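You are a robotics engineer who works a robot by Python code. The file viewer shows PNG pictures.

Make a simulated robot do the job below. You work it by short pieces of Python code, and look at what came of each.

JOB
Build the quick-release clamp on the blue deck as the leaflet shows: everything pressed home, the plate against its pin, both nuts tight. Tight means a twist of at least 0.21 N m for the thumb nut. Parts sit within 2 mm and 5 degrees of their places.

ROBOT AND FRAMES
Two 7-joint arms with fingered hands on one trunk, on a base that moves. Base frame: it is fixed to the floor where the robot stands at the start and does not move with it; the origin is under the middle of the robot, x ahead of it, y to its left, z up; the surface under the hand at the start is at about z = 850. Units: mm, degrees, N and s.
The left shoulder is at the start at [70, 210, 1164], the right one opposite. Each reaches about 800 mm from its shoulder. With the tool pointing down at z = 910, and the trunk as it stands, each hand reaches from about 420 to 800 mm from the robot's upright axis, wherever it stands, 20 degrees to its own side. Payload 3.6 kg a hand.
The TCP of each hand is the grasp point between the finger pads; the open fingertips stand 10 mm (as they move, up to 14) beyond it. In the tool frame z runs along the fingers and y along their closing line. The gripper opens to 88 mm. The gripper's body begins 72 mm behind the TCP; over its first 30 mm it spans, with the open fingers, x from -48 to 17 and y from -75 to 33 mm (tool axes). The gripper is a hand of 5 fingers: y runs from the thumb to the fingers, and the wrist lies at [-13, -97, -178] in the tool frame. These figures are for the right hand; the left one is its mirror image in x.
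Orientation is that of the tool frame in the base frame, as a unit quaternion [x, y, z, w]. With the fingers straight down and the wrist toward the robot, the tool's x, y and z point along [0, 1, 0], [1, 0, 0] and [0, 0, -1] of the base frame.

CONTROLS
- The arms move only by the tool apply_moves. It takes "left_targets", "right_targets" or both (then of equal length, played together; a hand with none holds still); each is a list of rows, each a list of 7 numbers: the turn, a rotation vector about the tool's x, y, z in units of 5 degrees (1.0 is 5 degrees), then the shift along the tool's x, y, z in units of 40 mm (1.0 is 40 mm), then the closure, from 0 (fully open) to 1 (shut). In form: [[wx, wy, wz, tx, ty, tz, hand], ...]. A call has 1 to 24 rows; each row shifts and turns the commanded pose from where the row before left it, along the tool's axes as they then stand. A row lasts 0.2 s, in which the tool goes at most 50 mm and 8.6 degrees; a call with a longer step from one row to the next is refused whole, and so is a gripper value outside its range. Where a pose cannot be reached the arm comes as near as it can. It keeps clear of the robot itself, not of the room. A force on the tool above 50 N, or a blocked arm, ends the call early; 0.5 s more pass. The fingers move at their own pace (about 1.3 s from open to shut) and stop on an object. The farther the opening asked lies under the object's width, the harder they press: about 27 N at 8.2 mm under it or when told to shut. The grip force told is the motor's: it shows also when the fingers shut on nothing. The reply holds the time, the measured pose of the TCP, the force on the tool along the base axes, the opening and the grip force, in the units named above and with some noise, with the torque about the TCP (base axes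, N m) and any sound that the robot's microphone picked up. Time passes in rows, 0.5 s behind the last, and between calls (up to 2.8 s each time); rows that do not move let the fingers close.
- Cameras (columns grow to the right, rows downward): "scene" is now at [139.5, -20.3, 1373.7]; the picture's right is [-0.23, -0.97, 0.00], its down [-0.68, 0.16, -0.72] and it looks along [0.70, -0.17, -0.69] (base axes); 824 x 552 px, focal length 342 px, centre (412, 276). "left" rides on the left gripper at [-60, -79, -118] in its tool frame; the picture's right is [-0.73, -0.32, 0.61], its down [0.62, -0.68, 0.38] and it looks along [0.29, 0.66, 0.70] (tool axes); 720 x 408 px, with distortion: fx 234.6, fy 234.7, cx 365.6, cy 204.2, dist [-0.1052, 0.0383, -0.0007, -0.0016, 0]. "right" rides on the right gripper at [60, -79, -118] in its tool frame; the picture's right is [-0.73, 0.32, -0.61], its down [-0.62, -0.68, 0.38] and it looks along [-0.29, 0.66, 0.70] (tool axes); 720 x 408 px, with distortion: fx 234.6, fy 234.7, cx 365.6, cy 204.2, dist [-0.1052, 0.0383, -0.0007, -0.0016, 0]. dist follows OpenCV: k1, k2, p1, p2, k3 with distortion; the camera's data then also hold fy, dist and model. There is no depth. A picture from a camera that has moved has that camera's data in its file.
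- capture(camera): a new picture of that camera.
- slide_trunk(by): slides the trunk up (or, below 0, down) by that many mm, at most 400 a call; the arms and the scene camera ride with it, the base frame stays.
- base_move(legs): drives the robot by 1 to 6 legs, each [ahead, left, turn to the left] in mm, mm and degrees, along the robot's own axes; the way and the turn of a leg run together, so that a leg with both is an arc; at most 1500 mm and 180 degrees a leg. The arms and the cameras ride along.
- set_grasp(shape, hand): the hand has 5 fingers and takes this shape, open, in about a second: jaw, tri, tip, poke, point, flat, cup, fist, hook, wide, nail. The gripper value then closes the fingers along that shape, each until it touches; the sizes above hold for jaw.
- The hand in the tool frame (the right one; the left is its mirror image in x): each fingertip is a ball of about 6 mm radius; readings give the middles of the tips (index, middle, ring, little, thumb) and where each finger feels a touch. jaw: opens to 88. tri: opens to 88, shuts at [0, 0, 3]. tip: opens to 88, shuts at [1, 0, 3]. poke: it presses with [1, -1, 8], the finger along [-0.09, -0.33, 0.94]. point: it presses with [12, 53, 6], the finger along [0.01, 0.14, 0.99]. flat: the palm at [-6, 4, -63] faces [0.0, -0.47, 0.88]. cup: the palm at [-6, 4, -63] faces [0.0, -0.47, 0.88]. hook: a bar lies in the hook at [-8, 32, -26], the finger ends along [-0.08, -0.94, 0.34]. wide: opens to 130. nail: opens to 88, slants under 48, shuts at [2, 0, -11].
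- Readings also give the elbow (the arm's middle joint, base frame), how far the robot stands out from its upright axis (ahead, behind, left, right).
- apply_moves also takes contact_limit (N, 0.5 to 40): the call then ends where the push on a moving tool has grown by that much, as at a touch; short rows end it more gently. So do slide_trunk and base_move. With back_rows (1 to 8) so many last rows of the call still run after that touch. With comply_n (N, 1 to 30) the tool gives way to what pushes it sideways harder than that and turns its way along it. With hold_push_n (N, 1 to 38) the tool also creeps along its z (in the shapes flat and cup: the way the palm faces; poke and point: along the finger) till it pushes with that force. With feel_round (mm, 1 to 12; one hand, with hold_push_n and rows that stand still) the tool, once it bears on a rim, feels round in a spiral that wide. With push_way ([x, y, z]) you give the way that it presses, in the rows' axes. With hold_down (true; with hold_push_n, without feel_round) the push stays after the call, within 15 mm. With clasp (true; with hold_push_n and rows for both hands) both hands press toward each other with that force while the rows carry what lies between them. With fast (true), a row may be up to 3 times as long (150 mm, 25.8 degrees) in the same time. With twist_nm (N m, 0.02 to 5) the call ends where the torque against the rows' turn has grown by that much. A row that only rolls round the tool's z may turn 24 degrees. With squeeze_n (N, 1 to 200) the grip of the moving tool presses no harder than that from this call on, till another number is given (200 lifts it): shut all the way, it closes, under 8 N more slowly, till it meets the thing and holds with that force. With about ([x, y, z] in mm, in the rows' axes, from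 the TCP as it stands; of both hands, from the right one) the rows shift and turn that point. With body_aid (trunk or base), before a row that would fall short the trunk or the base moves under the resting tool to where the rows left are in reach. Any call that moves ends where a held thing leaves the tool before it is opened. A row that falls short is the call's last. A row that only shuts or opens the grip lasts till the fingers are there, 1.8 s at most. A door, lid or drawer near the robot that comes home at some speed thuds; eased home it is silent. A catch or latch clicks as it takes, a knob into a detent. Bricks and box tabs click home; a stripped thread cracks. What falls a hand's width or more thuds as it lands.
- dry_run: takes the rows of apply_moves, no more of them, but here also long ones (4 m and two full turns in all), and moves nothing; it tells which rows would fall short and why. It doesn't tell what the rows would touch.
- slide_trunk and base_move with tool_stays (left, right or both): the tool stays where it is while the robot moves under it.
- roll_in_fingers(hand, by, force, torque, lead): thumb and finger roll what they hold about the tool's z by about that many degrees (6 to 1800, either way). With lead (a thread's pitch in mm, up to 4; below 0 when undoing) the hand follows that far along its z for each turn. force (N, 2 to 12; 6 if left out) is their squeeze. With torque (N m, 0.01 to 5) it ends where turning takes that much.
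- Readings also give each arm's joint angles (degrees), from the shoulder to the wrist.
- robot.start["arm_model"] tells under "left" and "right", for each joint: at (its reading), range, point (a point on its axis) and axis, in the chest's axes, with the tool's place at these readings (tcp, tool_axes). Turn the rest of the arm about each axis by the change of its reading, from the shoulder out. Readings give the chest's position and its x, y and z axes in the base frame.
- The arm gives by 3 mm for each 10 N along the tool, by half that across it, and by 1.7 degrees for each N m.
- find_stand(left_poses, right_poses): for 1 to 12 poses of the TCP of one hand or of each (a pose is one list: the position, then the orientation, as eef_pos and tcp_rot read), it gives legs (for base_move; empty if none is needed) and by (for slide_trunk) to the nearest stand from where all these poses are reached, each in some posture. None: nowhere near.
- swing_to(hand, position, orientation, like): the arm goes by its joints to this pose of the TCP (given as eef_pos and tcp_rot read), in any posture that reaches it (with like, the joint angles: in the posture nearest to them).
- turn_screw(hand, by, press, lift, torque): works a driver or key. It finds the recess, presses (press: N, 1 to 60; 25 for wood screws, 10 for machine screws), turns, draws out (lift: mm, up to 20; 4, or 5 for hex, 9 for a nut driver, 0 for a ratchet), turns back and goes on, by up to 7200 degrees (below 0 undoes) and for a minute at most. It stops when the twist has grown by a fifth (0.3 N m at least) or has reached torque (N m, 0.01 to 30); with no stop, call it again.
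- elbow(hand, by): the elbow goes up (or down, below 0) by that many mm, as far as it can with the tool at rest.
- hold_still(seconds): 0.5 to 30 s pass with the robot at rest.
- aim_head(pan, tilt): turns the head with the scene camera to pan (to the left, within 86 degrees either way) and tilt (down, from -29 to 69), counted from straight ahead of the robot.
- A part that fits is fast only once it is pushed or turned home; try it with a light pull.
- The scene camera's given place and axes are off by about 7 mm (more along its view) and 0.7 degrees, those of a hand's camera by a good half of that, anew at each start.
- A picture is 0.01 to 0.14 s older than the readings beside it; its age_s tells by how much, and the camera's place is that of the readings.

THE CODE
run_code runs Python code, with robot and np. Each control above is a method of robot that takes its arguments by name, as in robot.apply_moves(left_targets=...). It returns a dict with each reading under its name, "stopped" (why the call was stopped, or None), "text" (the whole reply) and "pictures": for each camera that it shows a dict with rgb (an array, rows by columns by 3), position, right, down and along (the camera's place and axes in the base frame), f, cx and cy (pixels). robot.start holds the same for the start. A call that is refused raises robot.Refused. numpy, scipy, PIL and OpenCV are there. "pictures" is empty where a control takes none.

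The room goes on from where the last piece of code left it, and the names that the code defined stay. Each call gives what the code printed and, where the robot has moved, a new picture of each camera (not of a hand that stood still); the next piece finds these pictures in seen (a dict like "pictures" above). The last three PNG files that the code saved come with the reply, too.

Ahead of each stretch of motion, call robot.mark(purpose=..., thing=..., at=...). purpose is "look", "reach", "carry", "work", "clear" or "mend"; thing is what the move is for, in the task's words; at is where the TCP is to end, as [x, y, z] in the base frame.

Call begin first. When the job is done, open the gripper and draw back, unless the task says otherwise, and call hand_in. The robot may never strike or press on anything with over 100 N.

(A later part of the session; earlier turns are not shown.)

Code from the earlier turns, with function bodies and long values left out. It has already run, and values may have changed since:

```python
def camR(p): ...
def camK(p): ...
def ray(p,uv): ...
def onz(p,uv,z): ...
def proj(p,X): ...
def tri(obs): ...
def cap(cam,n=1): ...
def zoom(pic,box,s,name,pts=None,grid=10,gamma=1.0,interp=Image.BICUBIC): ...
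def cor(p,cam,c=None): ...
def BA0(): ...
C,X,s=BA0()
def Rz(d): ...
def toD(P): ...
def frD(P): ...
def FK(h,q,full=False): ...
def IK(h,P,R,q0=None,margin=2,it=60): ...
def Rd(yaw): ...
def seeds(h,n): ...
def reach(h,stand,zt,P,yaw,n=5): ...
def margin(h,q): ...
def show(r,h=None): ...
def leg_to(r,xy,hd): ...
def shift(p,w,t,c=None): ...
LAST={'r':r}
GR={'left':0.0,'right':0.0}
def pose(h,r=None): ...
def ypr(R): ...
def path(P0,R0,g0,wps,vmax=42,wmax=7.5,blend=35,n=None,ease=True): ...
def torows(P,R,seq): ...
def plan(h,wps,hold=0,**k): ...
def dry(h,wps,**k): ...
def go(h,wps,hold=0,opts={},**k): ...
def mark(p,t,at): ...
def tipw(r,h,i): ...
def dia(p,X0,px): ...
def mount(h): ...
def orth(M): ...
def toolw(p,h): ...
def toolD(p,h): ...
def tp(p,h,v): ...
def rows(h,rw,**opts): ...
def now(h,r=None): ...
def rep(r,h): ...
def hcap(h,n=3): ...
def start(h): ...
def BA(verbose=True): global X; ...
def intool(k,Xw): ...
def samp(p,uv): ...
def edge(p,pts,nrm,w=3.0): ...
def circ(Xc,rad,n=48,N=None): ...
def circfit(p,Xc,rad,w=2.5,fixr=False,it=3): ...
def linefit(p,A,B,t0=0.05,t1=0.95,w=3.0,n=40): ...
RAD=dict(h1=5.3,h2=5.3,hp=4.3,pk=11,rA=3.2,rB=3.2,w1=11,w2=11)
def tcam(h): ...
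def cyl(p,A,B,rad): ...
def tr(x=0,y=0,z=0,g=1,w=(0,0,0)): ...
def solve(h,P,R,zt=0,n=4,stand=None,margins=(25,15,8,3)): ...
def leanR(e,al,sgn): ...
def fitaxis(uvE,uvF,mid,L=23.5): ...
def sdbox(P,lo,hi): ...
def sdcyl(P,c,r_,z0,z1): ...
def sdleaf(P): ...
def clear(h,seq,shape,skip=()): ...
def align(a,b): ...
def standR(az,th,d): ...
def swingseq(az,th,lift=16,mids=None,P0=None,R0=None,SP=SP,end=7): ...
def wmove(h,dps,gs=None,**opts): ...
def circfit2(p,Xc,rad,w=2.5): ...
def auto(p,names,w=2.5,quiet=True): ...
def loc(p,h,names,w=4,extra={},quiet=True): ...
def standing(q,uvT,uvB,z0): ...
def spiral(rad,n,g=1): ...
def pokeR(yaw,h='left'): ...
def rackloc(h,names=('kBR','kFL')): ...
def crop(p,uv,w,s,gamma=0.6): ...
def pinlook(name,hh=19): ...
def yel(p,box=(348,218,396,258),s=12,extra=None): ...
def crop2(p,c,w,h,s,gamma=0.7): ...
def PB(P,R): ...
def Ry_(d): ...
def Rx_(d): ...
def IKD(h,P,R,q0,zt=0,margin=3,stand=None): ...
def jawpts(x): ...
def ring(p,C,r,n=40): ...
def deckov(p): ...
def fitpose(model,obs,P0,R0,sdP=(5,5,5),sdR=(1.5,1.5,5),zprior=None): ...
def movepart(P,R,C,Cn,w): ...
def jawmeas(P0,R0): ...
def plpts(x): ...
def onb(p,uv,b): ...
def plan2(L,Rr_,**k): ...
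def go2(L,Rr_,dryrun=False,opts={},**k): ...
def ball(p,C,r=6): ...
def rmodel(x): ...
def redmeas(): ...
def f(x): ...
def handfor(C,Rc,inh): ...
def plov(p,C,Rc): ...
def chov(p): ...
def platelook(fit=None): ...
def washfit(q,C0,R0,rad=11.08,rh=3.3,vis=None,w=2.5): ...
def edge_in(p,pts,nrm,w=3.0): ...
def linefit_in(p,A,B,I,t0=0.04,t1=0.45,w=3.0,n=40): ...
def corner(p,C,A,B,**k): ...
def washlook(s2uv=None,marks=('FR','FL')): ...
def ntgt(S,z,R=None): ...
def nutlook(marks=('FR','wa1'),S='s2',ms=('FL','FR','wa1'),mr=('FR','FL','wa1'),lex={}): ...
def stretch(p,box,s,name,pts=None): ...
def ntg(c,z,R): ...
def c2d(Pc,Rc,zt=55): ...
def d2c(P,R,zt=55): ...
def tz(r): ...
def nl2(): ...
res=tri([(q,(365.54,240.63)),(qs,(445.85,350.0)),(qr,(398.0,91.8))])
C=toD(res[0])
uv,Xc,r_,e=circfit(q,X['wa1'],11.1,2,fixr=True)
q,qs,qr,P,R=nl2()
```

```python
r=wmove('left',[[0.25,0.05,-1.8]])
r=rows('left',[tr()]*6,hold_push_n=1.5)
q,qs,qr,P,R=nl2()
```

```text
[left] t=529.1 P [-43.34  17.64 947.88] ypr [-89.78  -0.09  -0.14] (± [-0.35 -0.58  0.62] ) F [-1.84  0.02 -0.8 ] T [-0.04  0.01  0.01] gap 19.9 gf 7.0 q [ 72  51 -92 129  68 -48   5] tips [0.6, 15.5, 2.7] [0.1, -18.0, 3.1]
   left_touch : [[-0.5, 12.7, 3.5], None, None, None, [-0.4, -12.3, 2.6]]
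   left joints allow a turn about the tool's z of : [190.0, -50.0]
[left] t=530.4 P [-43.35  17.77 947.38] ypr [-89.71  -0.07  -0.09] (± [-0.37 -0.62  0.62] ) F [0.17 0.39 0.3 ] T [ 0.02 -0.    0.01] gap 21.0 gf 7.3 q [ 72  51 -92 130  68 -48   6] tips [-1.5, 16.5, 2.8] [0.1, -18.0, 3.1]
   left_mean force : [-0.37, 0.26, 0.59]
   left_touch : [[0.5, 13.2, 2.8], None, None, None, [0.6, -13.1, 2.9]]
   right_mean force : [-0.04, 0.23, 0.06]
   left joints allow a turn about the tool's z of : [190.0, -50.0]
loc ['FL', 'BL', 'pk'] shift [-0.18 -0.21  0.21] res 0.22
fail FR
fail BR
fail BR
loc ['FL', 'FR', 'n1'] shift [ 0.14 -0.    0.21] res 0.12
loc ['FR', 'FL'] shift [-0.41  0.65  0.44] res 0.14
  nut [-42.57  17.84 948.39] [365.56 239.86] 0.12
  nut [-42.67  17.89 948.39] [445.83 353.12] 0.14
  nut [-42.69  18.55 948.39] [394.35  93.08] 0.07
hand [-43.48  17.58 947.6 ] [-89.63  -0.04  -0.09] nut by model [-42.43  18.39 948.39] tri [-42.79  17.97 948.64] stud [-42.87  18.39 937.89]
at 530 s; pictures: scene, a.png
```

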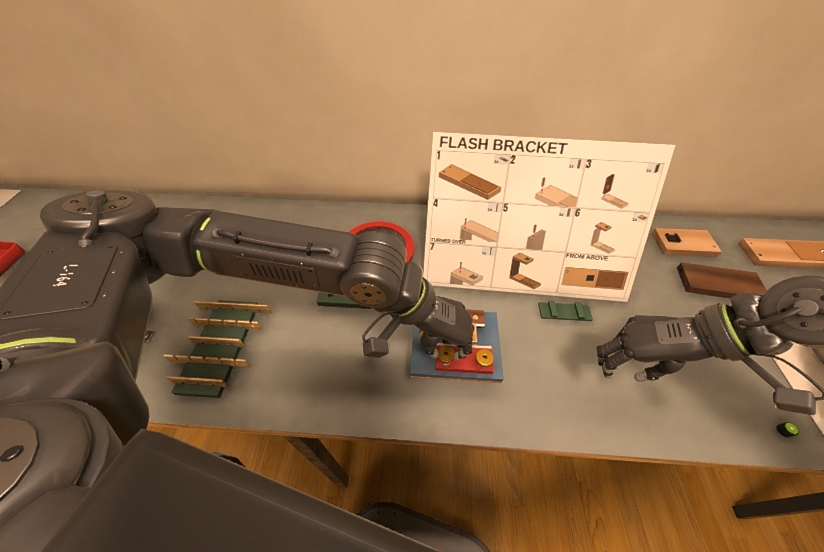

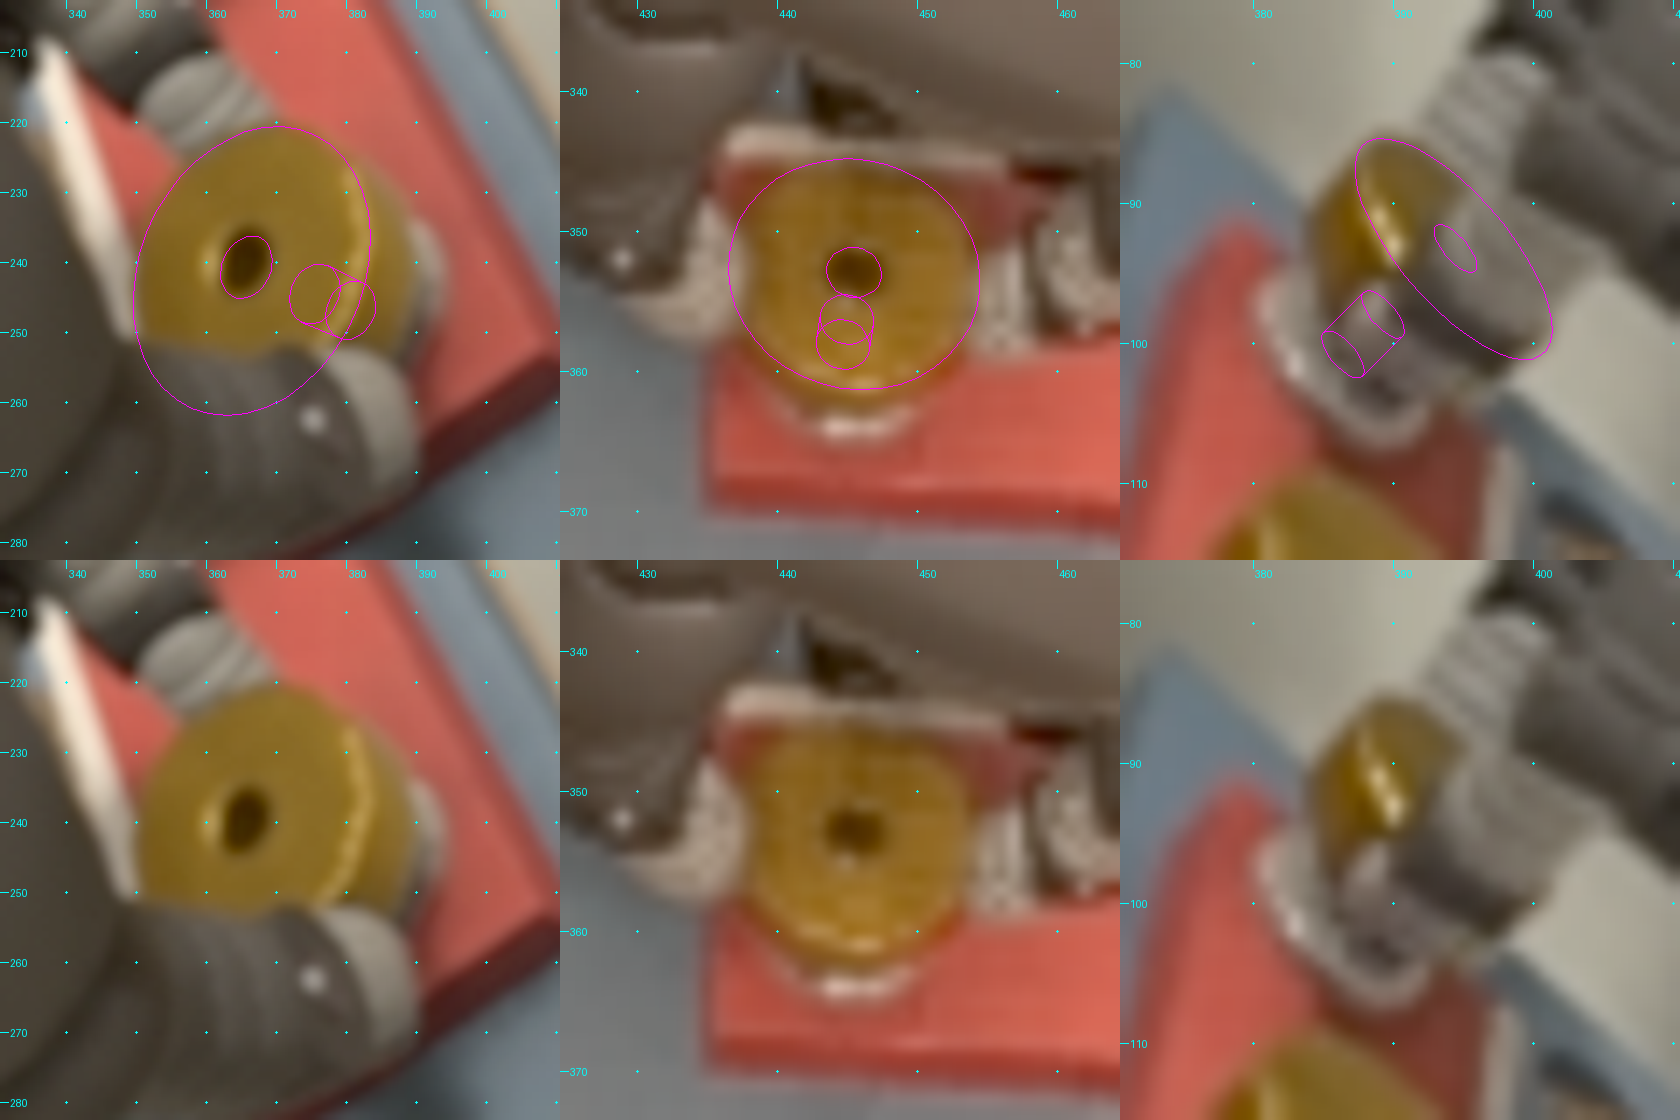

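```python
mark('work','thumb nut',[-43.5,17.6,943])
r=rows('left',[tr(z=0.6)])
r=robot.roll_in_fingers(hand='left',by=360,force=6,lead=1.1)
rep(r,'left'); NinH=np.array([0.7,-0.3,-2.0])
q,qs,qr,P,R=nl2()
```

```text
[left] t=530.8 P [-42.71  18.26 946.58] ypr [-89.73  -0.02  -0.03] (± [0.05 0.29 0.52] ) F [-0.06  0.95  2.8 ] T [-0.01 -0.01  0.01] gap 21.4 gf 6.9 q [ 72  51 -92 129  68 -48   6] tips [-1.5, 16.5, 2.8] [0.1, -18.0, 3.1]
   left_touch : [[0.4, 11.9, 2.8], None, None, None, [-0.4, -14.3, 3.3]]
   left joints allow a turn about the tool's z of : [190.0, -50.0]
[left] t=553.2 P [-43.17  18.27 945.45] ypr [-89.72  -0.03  -0.08] (± [-0.44 -0.33  0.65] ) F [-0.61 -0.89 -0.3 ] T [ 0.02 -0.02  0.  ] gap 27.8 gf 0.1 q [ 72  51 -92 129  68 -48   5] tips [-0.5, 21.1, 3.4] [1.0, -21.8, 3.2]
   fingers rolled : 358.0
   strokes : 11
loc ['FL', 'BL', 'pk'] shift [-0.22 -0.66  0.04] res 0.20
fail FR
fail BR
fail BR
loc ['FL', 'FR', 'n1'] shift [ 0.12 -0.06  0.2 ] res 0.10
loc ['FR', 'FL'] shift [-0.47  0.62  0.51] res 0.09
  nut [-42.98  17.68 947.49] [364.92 238.7 ] 0.22
  nut [-43.18  18.82 947.49] [445.11 353.64] 0.19
  nut [-43.14  18.01 947.49] [393.61  93.64] 0.13
hand [-43.38  17.61 945.49] [-89.62   0.    -0.09] nut by model [-42.68  17.91 947.49] tri [-43.15  18.33 947.6 ] stud [-42.87  18.39 937.89]
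at 553 s; pictures: scene, left, a.png
```

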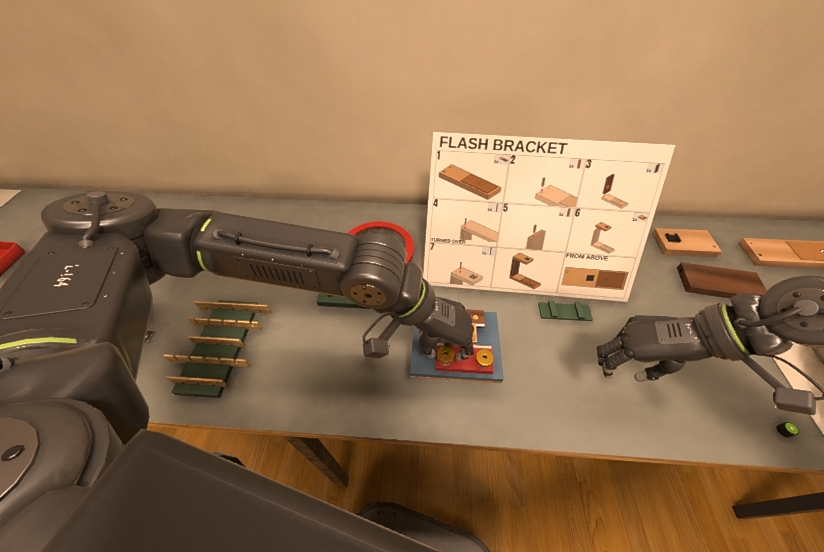

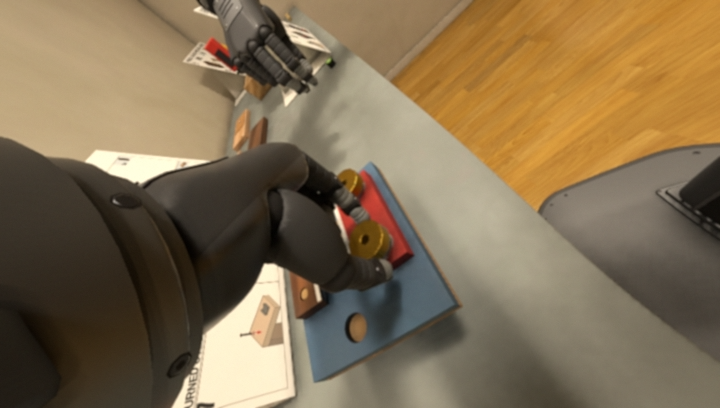

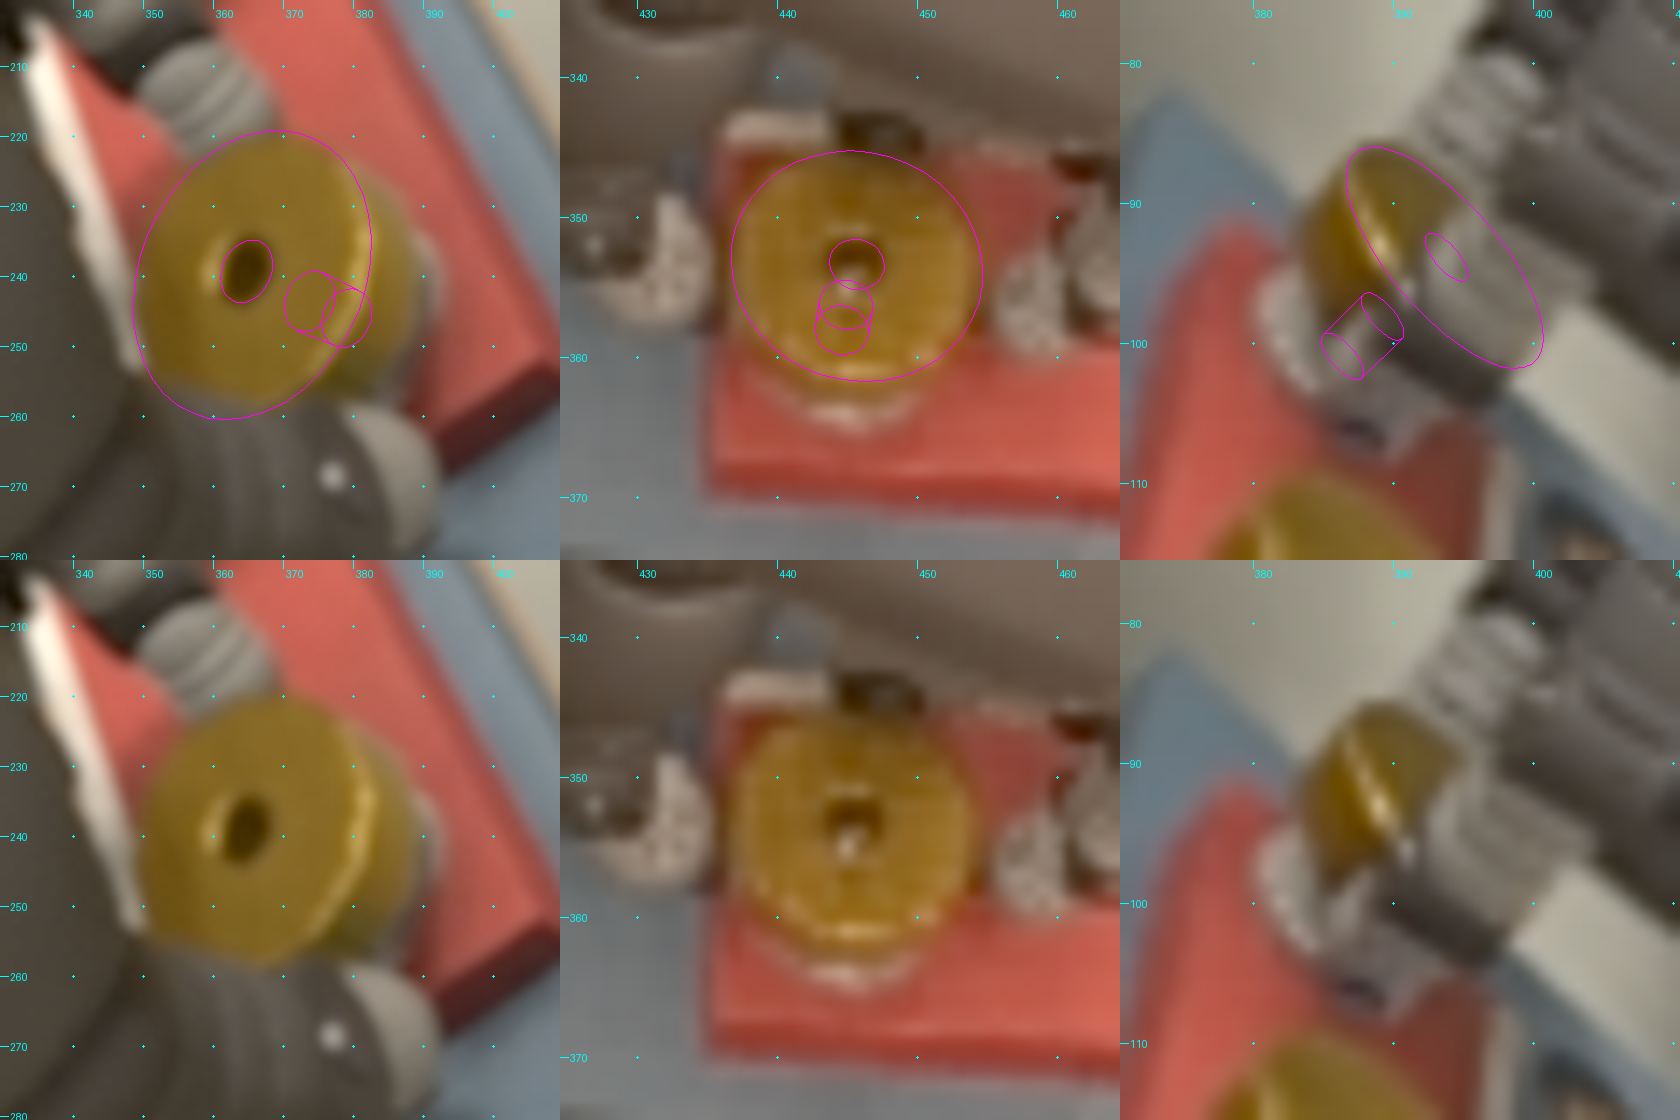

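```python
r=robot.roll_in_fingers(hand='left',by=1000,force=7,lead=0.9,torque=0.07)
rep(r,'left'); print(r['stopped'])
q,qs,qr,P,R=nl2()
```

```text
[left] t=604.9 P [-43.78  17.42 942.5 ] ypr [-89.74  -0.07  -0.07] (± [-0.52 -0.71  0.6 ] ) F [ 0.46 -0.35 -0.2 ] T [-0.04 -0.01  0.  ] gap 23.9 gf 0.1 q [ 72  51 -92 129  67 -48   5] tips [-9.1, 18.6, 3.8] [8.7, -18.8, 3.2]
STOPPED: the twist at the wrist rose to the torque asked for
   left_mean force : [0.26, 0.37, 0.04]
   right_mean force : [-0.11, 0.1, -0.01]
   fingers rolled : 965.0
   strokes : 25
the twist at the wrist rose to the torque asked for
loc ['FL', 'BL', 'pk'] shift [ 0.29 -0.31  0.29] res 0.23
fail FR
fail BR
fail BR
loc ['FL', 'FR', 'n1'] shift [ 0.14 -0.12  0.14] res 0.09
loc ['FR', 'FL'] shift [-0.44  0.69  0.45] res 0.16
  nut [-42.96  18.14 944.8 ] [365.31 239.87] 0.13
  nut [-43.    18.35 944.8 ] [445.22 354.33] 0.16
  nut [-42.96  17.99 944.8 ] [392.43  94.95] 0.19
hand [-43.41  17.14 942.8 ] [-89.63  -0.05  -0.05] nut by model [-42.71  17.45 944.8 ] tri [-42.94  18.23 944.74] stud [-42.87  18.39 937.89]
at 605 s; pictures: scene, a.png
```

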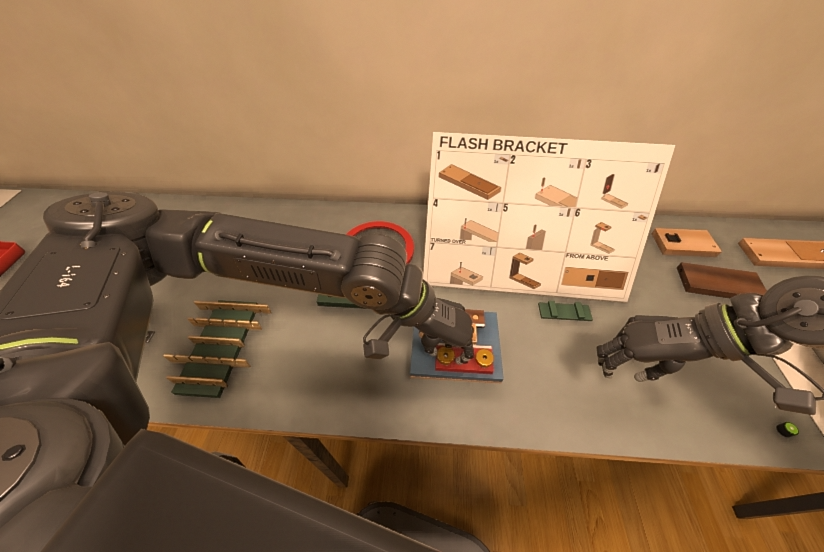

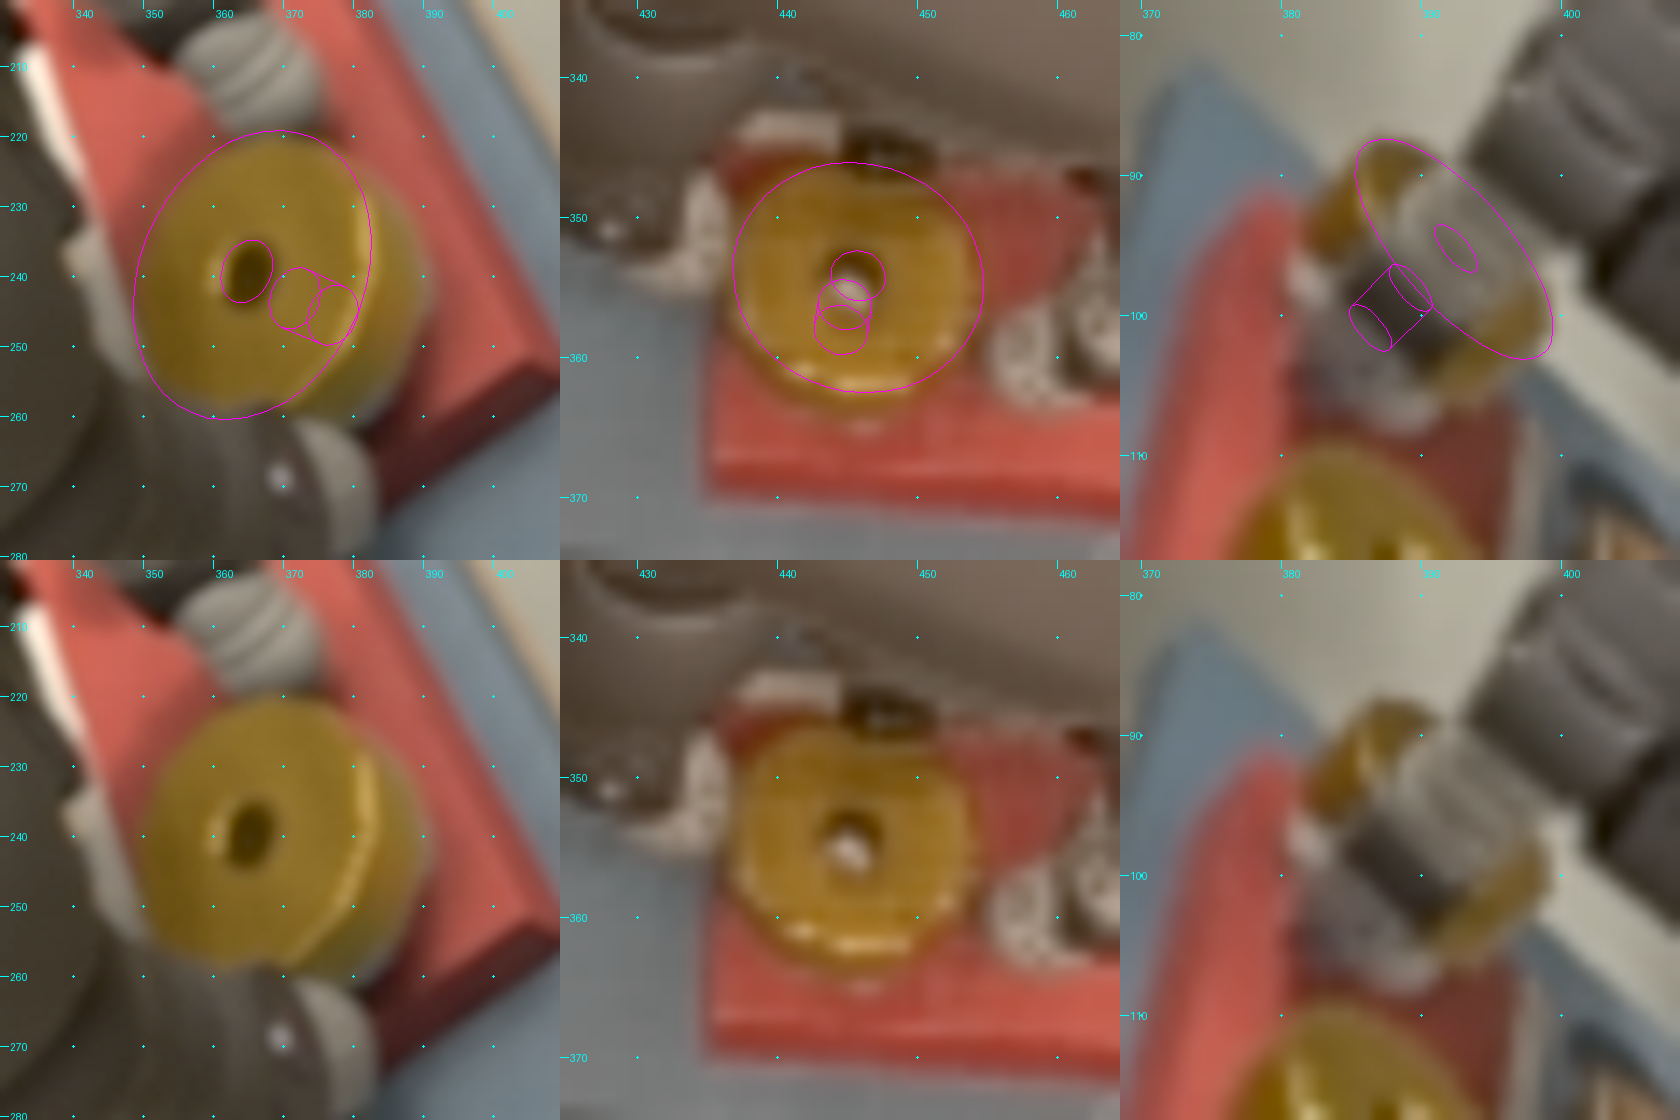

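```python
mark('reach','thumb nut',[-43.3,18,942.6])
GR['left']=0.62; R0=now('left')[1]
r=rows('left',torows(P,R0,[(P+[0,0,3],Rd(-88),0.55),(P+[0,0,11],Rd(-83),0.5),(np.array([-43.3,18,959.]),Rd(-78),0.35)]))
r=robot.set_grasp(shape='tri',hand='left'); GR['left']=0; rep(r,'left')
h=hcap('left',8); q,P,R=loc(h,'left',['FL','BL','pk'],w=5); print(P)
s=cap('scene',8); qs=loc(s,'scene',['FL','FR','n1'],w=2.5)[0]; hr_=hcap('right',8); qr=loc(hr_,'right',['FR','FL'],w=3)[0]
zoom(qr,(365,75,445,155),12,'a.png',gamma=0.7); zoom(q,(300,170,420,340),6,'b.png',gamma=0.7)
```

```text
[left] t=606.1 P [-42.53  17.83 958.9 ] ypr [-78.17   0.12   0.24] (± [-0.6  -0.55  0.3 ] ) F [0.33 0.24 0.2 ] T [ 0.03  0.   -0.03] gap 60.3 gf 0.1 q [ 71  51 -89 134  57 -54  24] tips [0.3, 34.2, 4.0] [0.4, -35.0, 3.1]
   left joints allow a turn about the tool's z of : [200.0, -40.0]
[left] t=607.0 P [-42.68  17.74 958.91] ypr [-78.22   0.12   0.26] (± [-0.63 -0.53  0.29] ) F [ 0.54 -0.54 -0.2 ] T [-0.02  0.01  0.02] gap 79.2 gf 0.0 q [ 71  51 -89 134  57 -54  24] tips [-5.8, 47.2, 2.7] [-0.1, -50.1, 0.2]
loc ['FL', 'BL', 'pk'] shift [-0.41  0.22 -0.38] res 0.25
[-43.08  18.05 958.49]
loc ['FL', 'FR', 'n1'] shift [ 0.15 -0.14  0.09] res 0.04
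loc ['FR', 'FL'] shift [-0.34  0.65  0.38] res 0.20
at 608 s; pictures: scene, left, a.png, b.png
```

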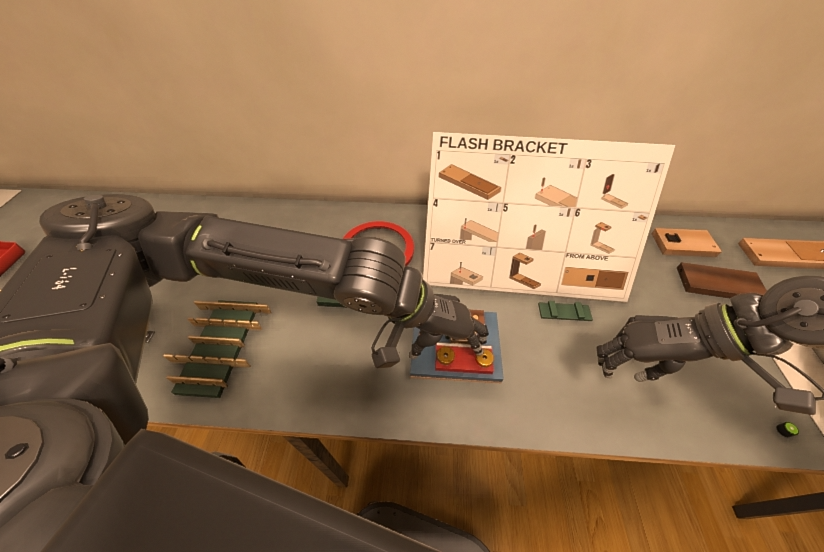

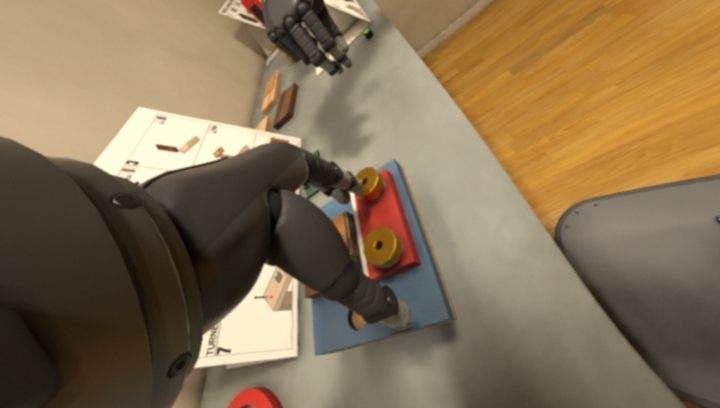

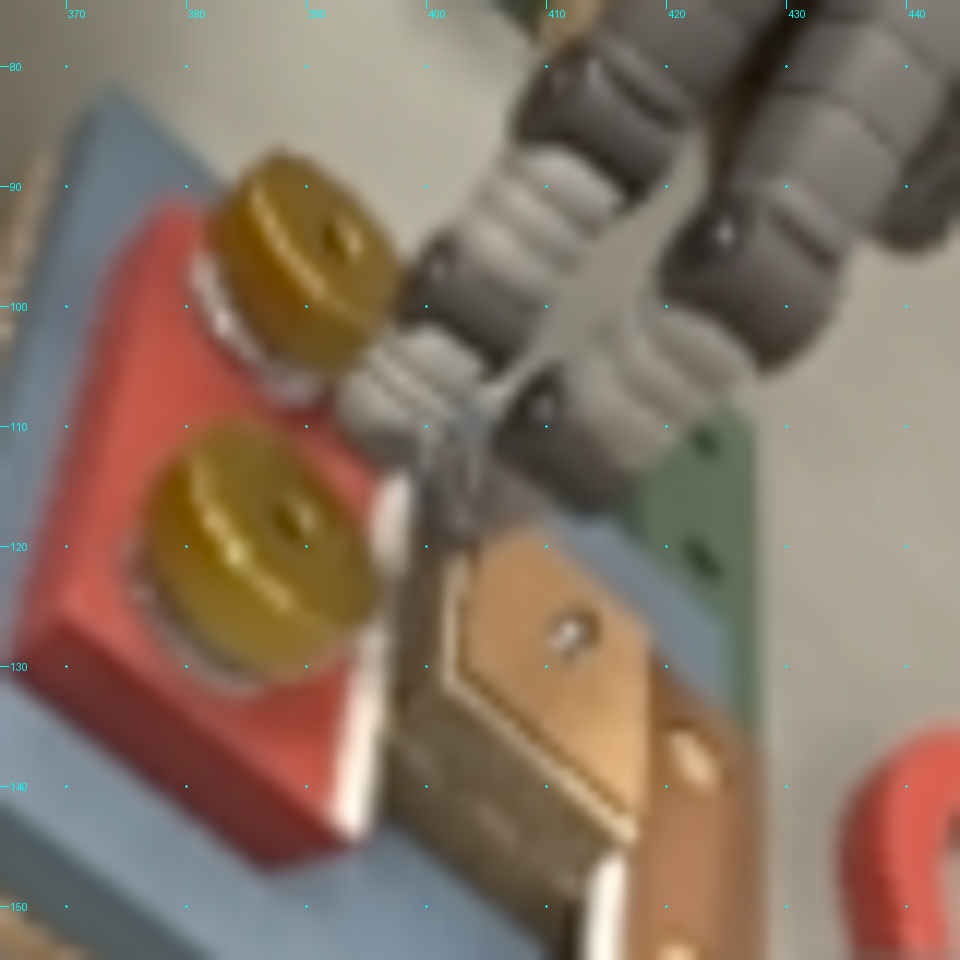

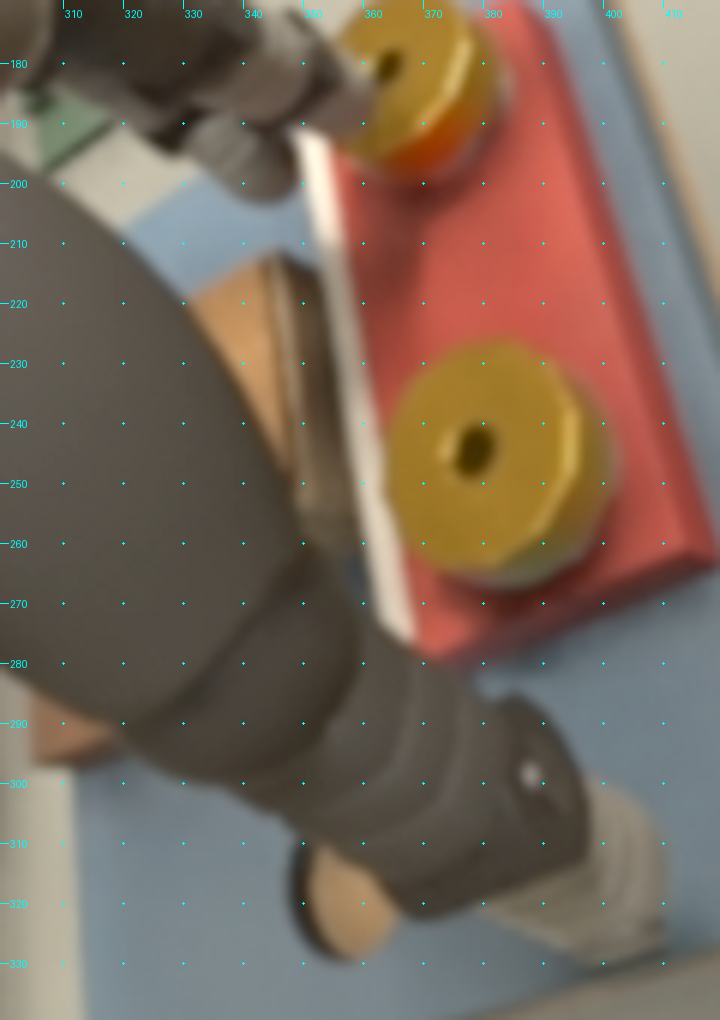

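```python
print('plate corners',[np.round(toD(onz(qr,uv,937.8)),1) for uv in [(401.6,131.8),(417.2,144.2)]], np.round(toD(onz(q,(344.5,211.5),937.8)),1))
print('screw',toD(onz(qr,(412.2,127.0),941.5)))
NC1=np.array([-42.9,18.2]); Rt=Rd(-78)
t=np.array([NC1[0],NC1[1],0.])-Rt@np.array([0.2,-0.2,0]); t[2]=942.7
R0=now('left')[1]
seq=[(np.r_[t[:2],958],Rt,0.40),(np.r_[t[:2],956.5],Rt,0.56),(np.r_[t[:2],953],Rt,0.57),(np.r_[t[:2],947.5],Rt,0.57),(t,Rt,0.57)]
r=rows('left',torows(P,R0,seq)); print(r['left_fingertips'])
NinH=np.array([0.2,-0.2,-2.0])
q,qs,qr,P,R=nl2()
print(R.T@(np.r_[NC1,944.6]-P))
```

```text
plate corners [array([-12.5, -34. , 937.8]), array([ 18.8, -32.1, 937.8])] [-11.7 -30.3 937.8]
screw [  3.17 -10.19 941.5 ]
[left] t=609.2 P [-42.87  18.75 942.59] ypr [-78.24   0.16   0.2 ] (± [-0.45 -1.    0.51] ) F [-0.24  0.33  0.5 ] T [-0.01 -0.01  0.  ] gap 38.6 gf 0.1 q [ 68  51 -90 133  54 -52  24] tips [-7.9, 24.6, 2.4] [0.2, -25.3, 2.6]
   left joints allow a turn about the tool's z of : [200.0, -40.0]
[[-7.9, 24.6, 2.4], [7.6, 24.8, 2.9], [21.3, -6.7, -45.7], [29.7, -7.1, -52.4], [0.2, -25.3, 2.6]]
loc ['FL', 'BL', 'pk'] shift [-0.42 -0.6   0.04] res 0.48
fail BR
fail BR
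loc ['FL', 'FR', 'n1'] shift [ 0.08 -0.08  0.1 ] res 0.10
loc ['FR', 'FL'] shift [-0.42  0.68  0.5 ] res 0.15
  nut [-42.76  18.11 944.62] [364.73 238.43] 0.13
  nut [-43.02  18.12 944.62] [445.41 354.33] 0.16
  nut [-44.65  19.5  944.62] [391.58  93.76] 0.12
hand [-43.24  18.2  942.62] [-78.2    0.16   0.18] nut by model [-43.09  18.43 944.62] tri [-43.97  18.5  945.46] stud [-42.87  18.39 937.89]
[ 0.34  0.07 -1.98]
at 609 s; pictures: scene, left, a.png
```

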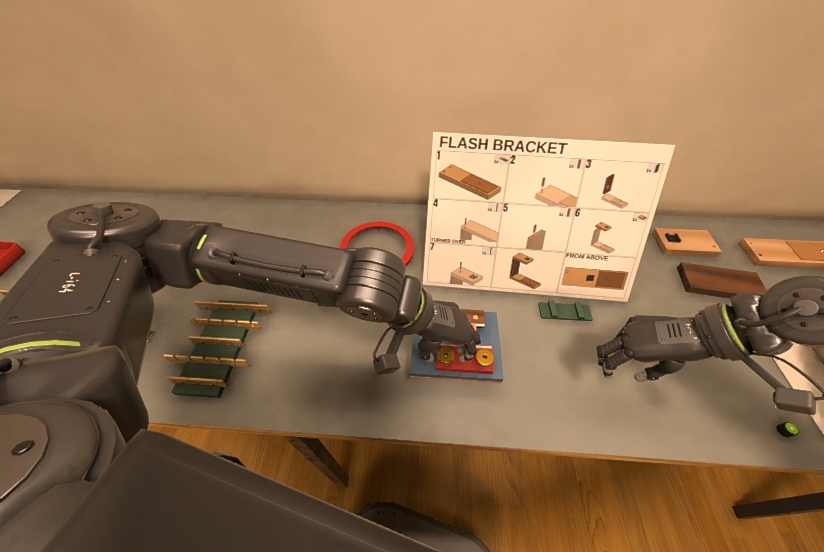

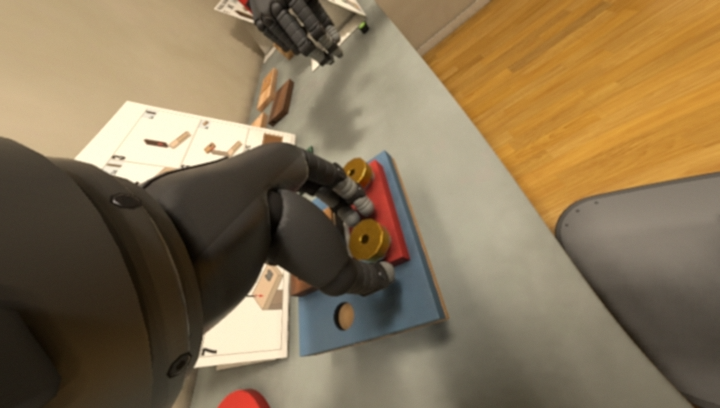

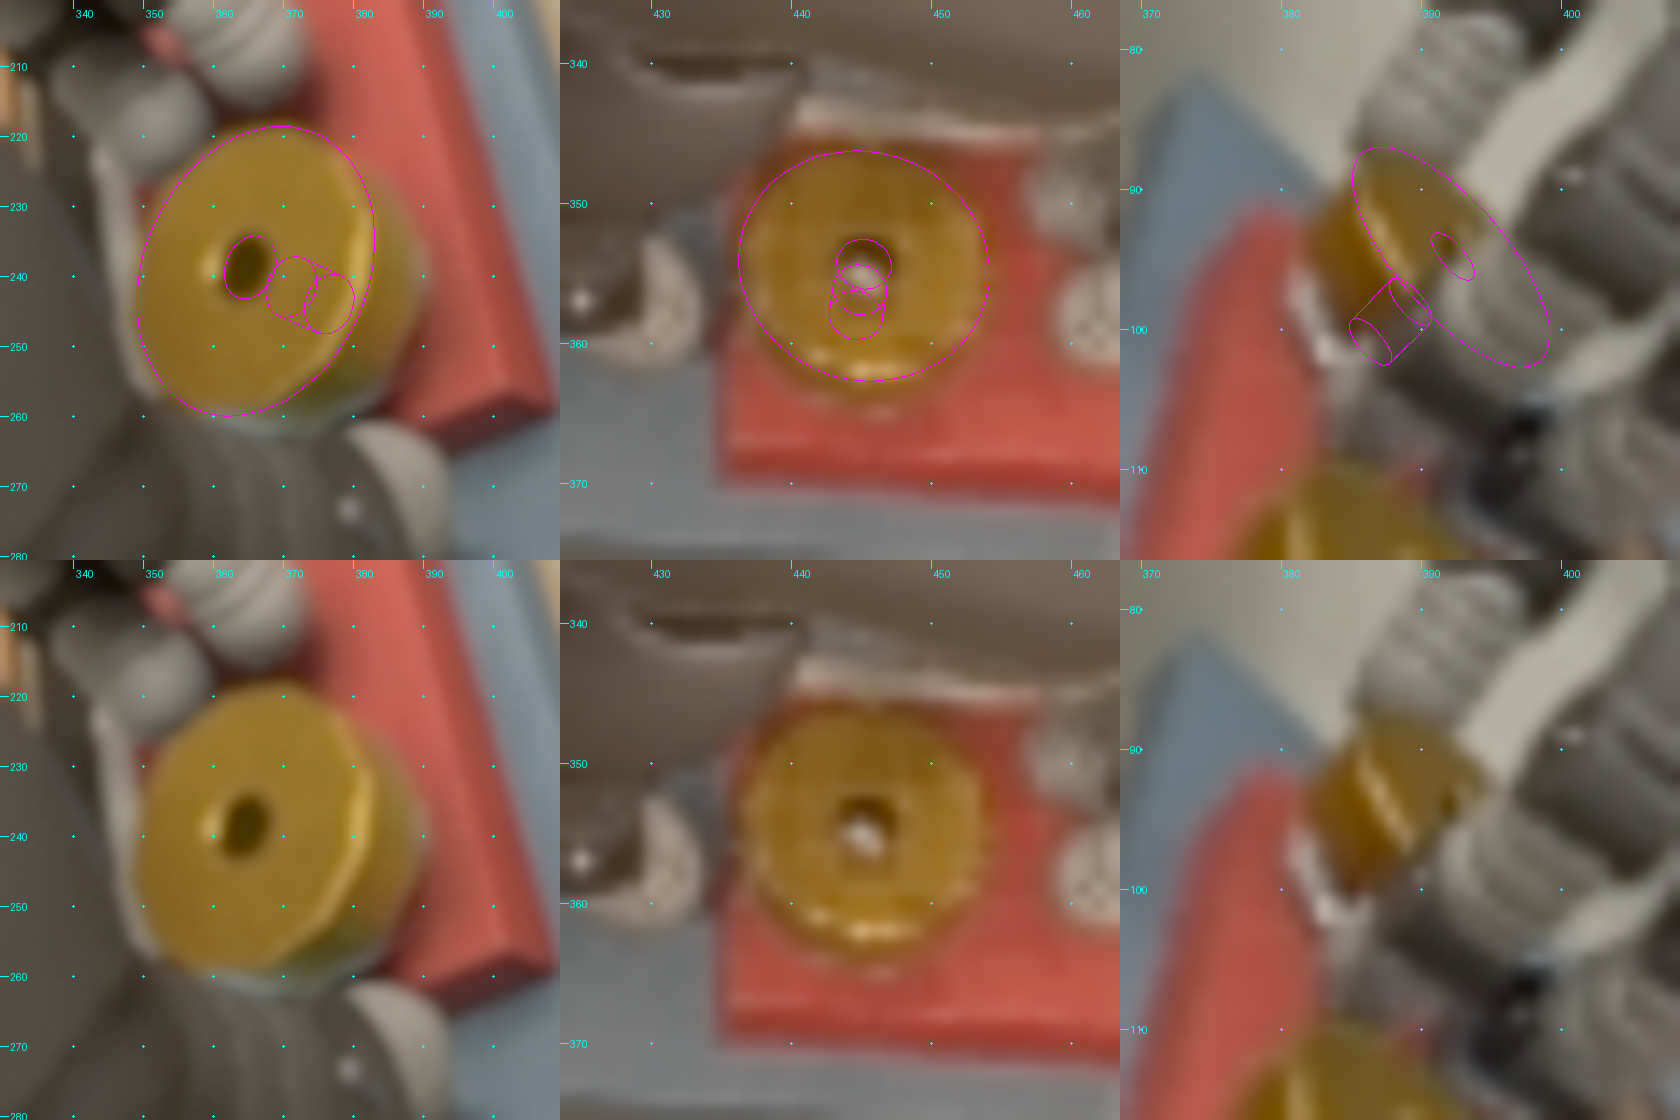

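```python
mark('work','thumb nut',[-43,18,942.6])
r=rows('left',[tr(x=0.6,y=0.2,g=0.63),tr(g=1),tr(g=1),tr(g=1)],squeeze_n=200)
print(r['left_fingertips'])
if abs(r['left_fingertips'][4][0])<4 and r['left_finger_gap']>13:
    r=rows('left',[tr(w=(0,0,2.0))]*14,twist_nm=0.29)
    print(r['left_torque'],r['left_fingertips'])
h=hcap('left',6); q=cor(h,'left'); zoom(q,(330,195,410,290),10,'a.png',gamma=0.65)
```

```text
[left] t=610.8 P [-42.67  19.19 942.33] ypr [-78.36   0.16   0.19] (± [0.26 0.32 0.27] ) F [-2.44  3.12  1.8 ] T [0.03 0.   0.01] gap 20.2 gf 26.8 q [ 68  51 -90 133  54 -52  23] tips [-7.2, 15.0, 2.5] [-0.9, -14.4, 1.9]
   left_mean force : [-0.46, 3.43, 0.43]
   left_touch : [[-5.5, 13.6, 1.7], [6.8, 13.1, 0.9], None, None, [1.1, -11.8, 1.9]]
   right_mean force : [0.21, 0.0, -0.08]
   left joints allow a turn about the tool's z of : [200.0, -40.0]
[[-7.2, 15.0, 2.5], [6.5, 16.6, 1.6], [20.8, -6.1, -52.8], [29.7, -7.3, -56.9], [-0.9, -14.4, 1.9]]
[left] t=614.2 P [-41.84  18.96 943.14] ypr [-105.75    0.04   -0.13] (± [-0.51 -0.4   0.96] ) F [-0.34  1.37 -0.7 ] T [-0.01 -0.01  0.2 ] gap 19.4 gf 27.4 q [ 75  49 -94 123  86 -48 -22] tips [-7.2, 15.0, 2.5] [-4.2, -15.1, 1.3]
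   left_touch : [[-7.5, 12.1, 2.0], [5.6, 13.1, 2.0], None, None, [-3.8, -11.5, 2.2]]
   left joints allow a turn about the tool's z of : [170.0, -70.0]
[-0.01, -0.01, 0.2] [[-7.2, 15.0, 2.5], [7.4, 15.1, 2.3], [20.0, -3.7, -54.9], [31.2, -5.1, -59.3], [-4.2, -15.1, 1.3]]
at 614 s; pictures: scene, left, a.png
```

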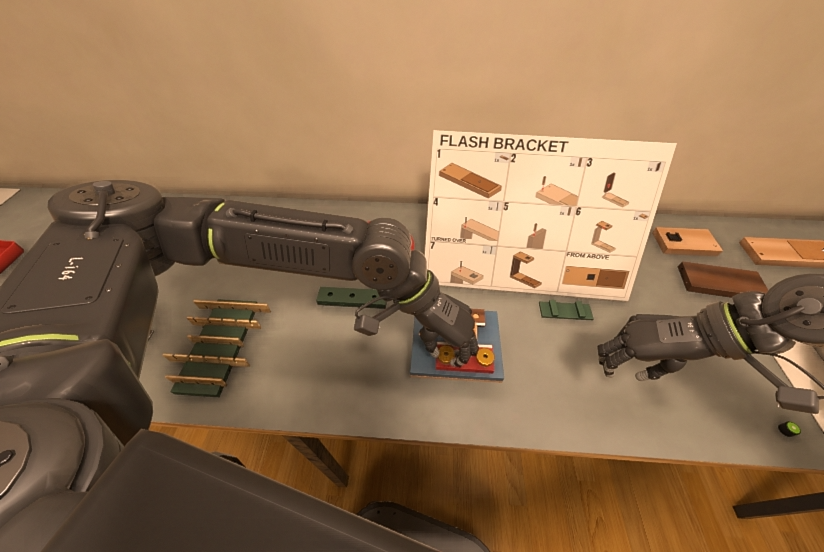

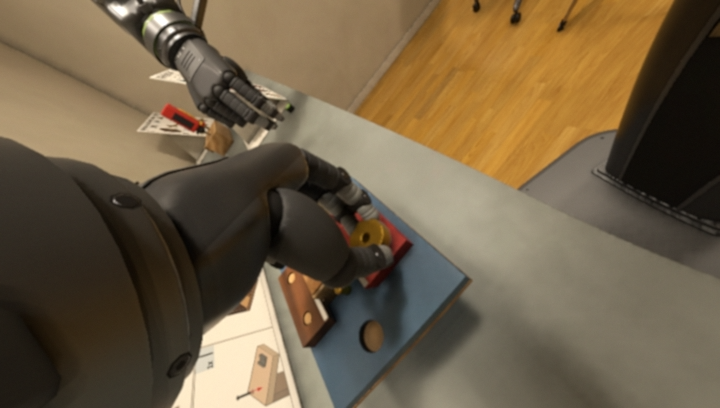

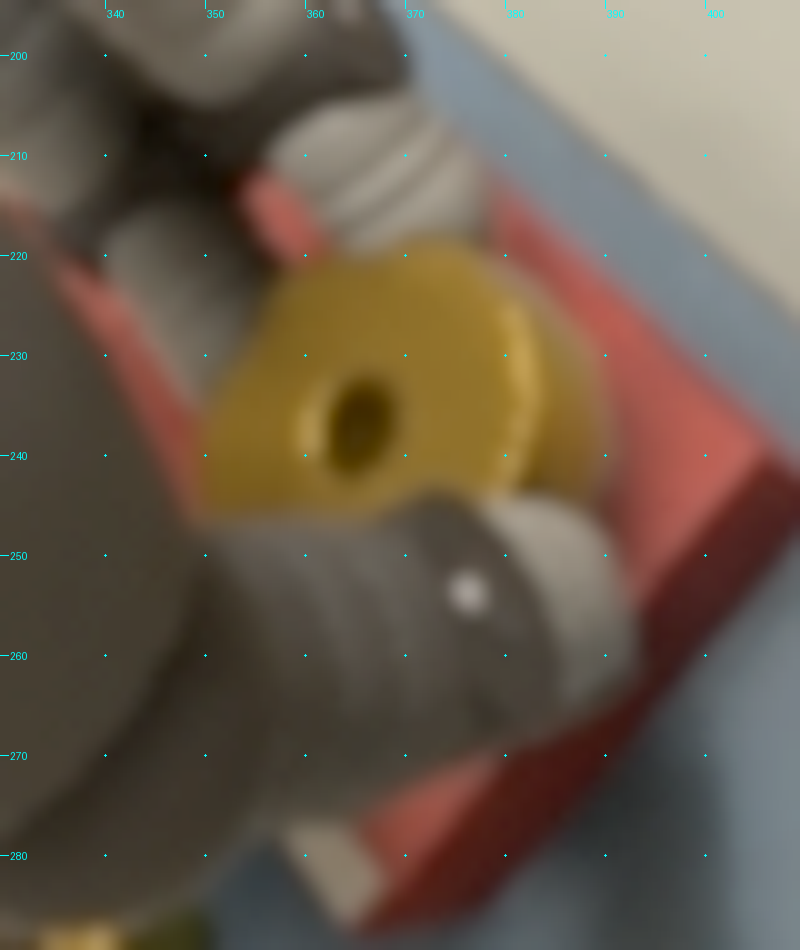

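```python
r=rows('left',[tr(w=(0,0,2.0))]*9,twist_nm=0.15)
T=[r['left_torque'][2]]
r=robot.hold_still(seconds=0.5); T.append(r['left_torque'][2]); LAST['r']=r
print(T,r['left_fingertips'],r['left_touch'],r['left_mean force'])
h=hcap('left',6); q=cor(h,'left'); zoom(q,(330,195,410,290),10,'a.png',gamma=0.65)
```

```text
[left] t=616.9 P [-42.45  19.43 943.28] ypr [-123.34   -0.08   -0.15] (± [-0.31  0.15 -0.08] ) F [-2.77  4.49  0.4 ] T [0.01 0.05 0.31] gap 18.7 gf 26.9 q [ 74  46 -91 117 101 -56 -46] tips [-6.9, 15.1, 3.3] [-2.2, -14.8, 2.2]
   left_touch : [[-5.6, 11.6, 3.1], [4.6, 12.8, 2.3], None, None, [-0.6, -11.5, 2.4]]
   left joints allow a turn about the tool's z of : [150.0, -90.0]
[0.31, 0.32] [[-6.9, 15.1, 3.3], [6.5, 16.4, 2.0], [20.0, -3.7, -54.9], [31.2, -5.1, -59.3], [-2.2, -14.8, 2.2]] [[-6.5, 12.1, 2.9], [5.4, 13.0, 2.4], None, None, [-0.6, -11.6, 2.1]] [-1.05, 5.38, 0.15]
at 617 s; pictures: scene, left, a.png
```

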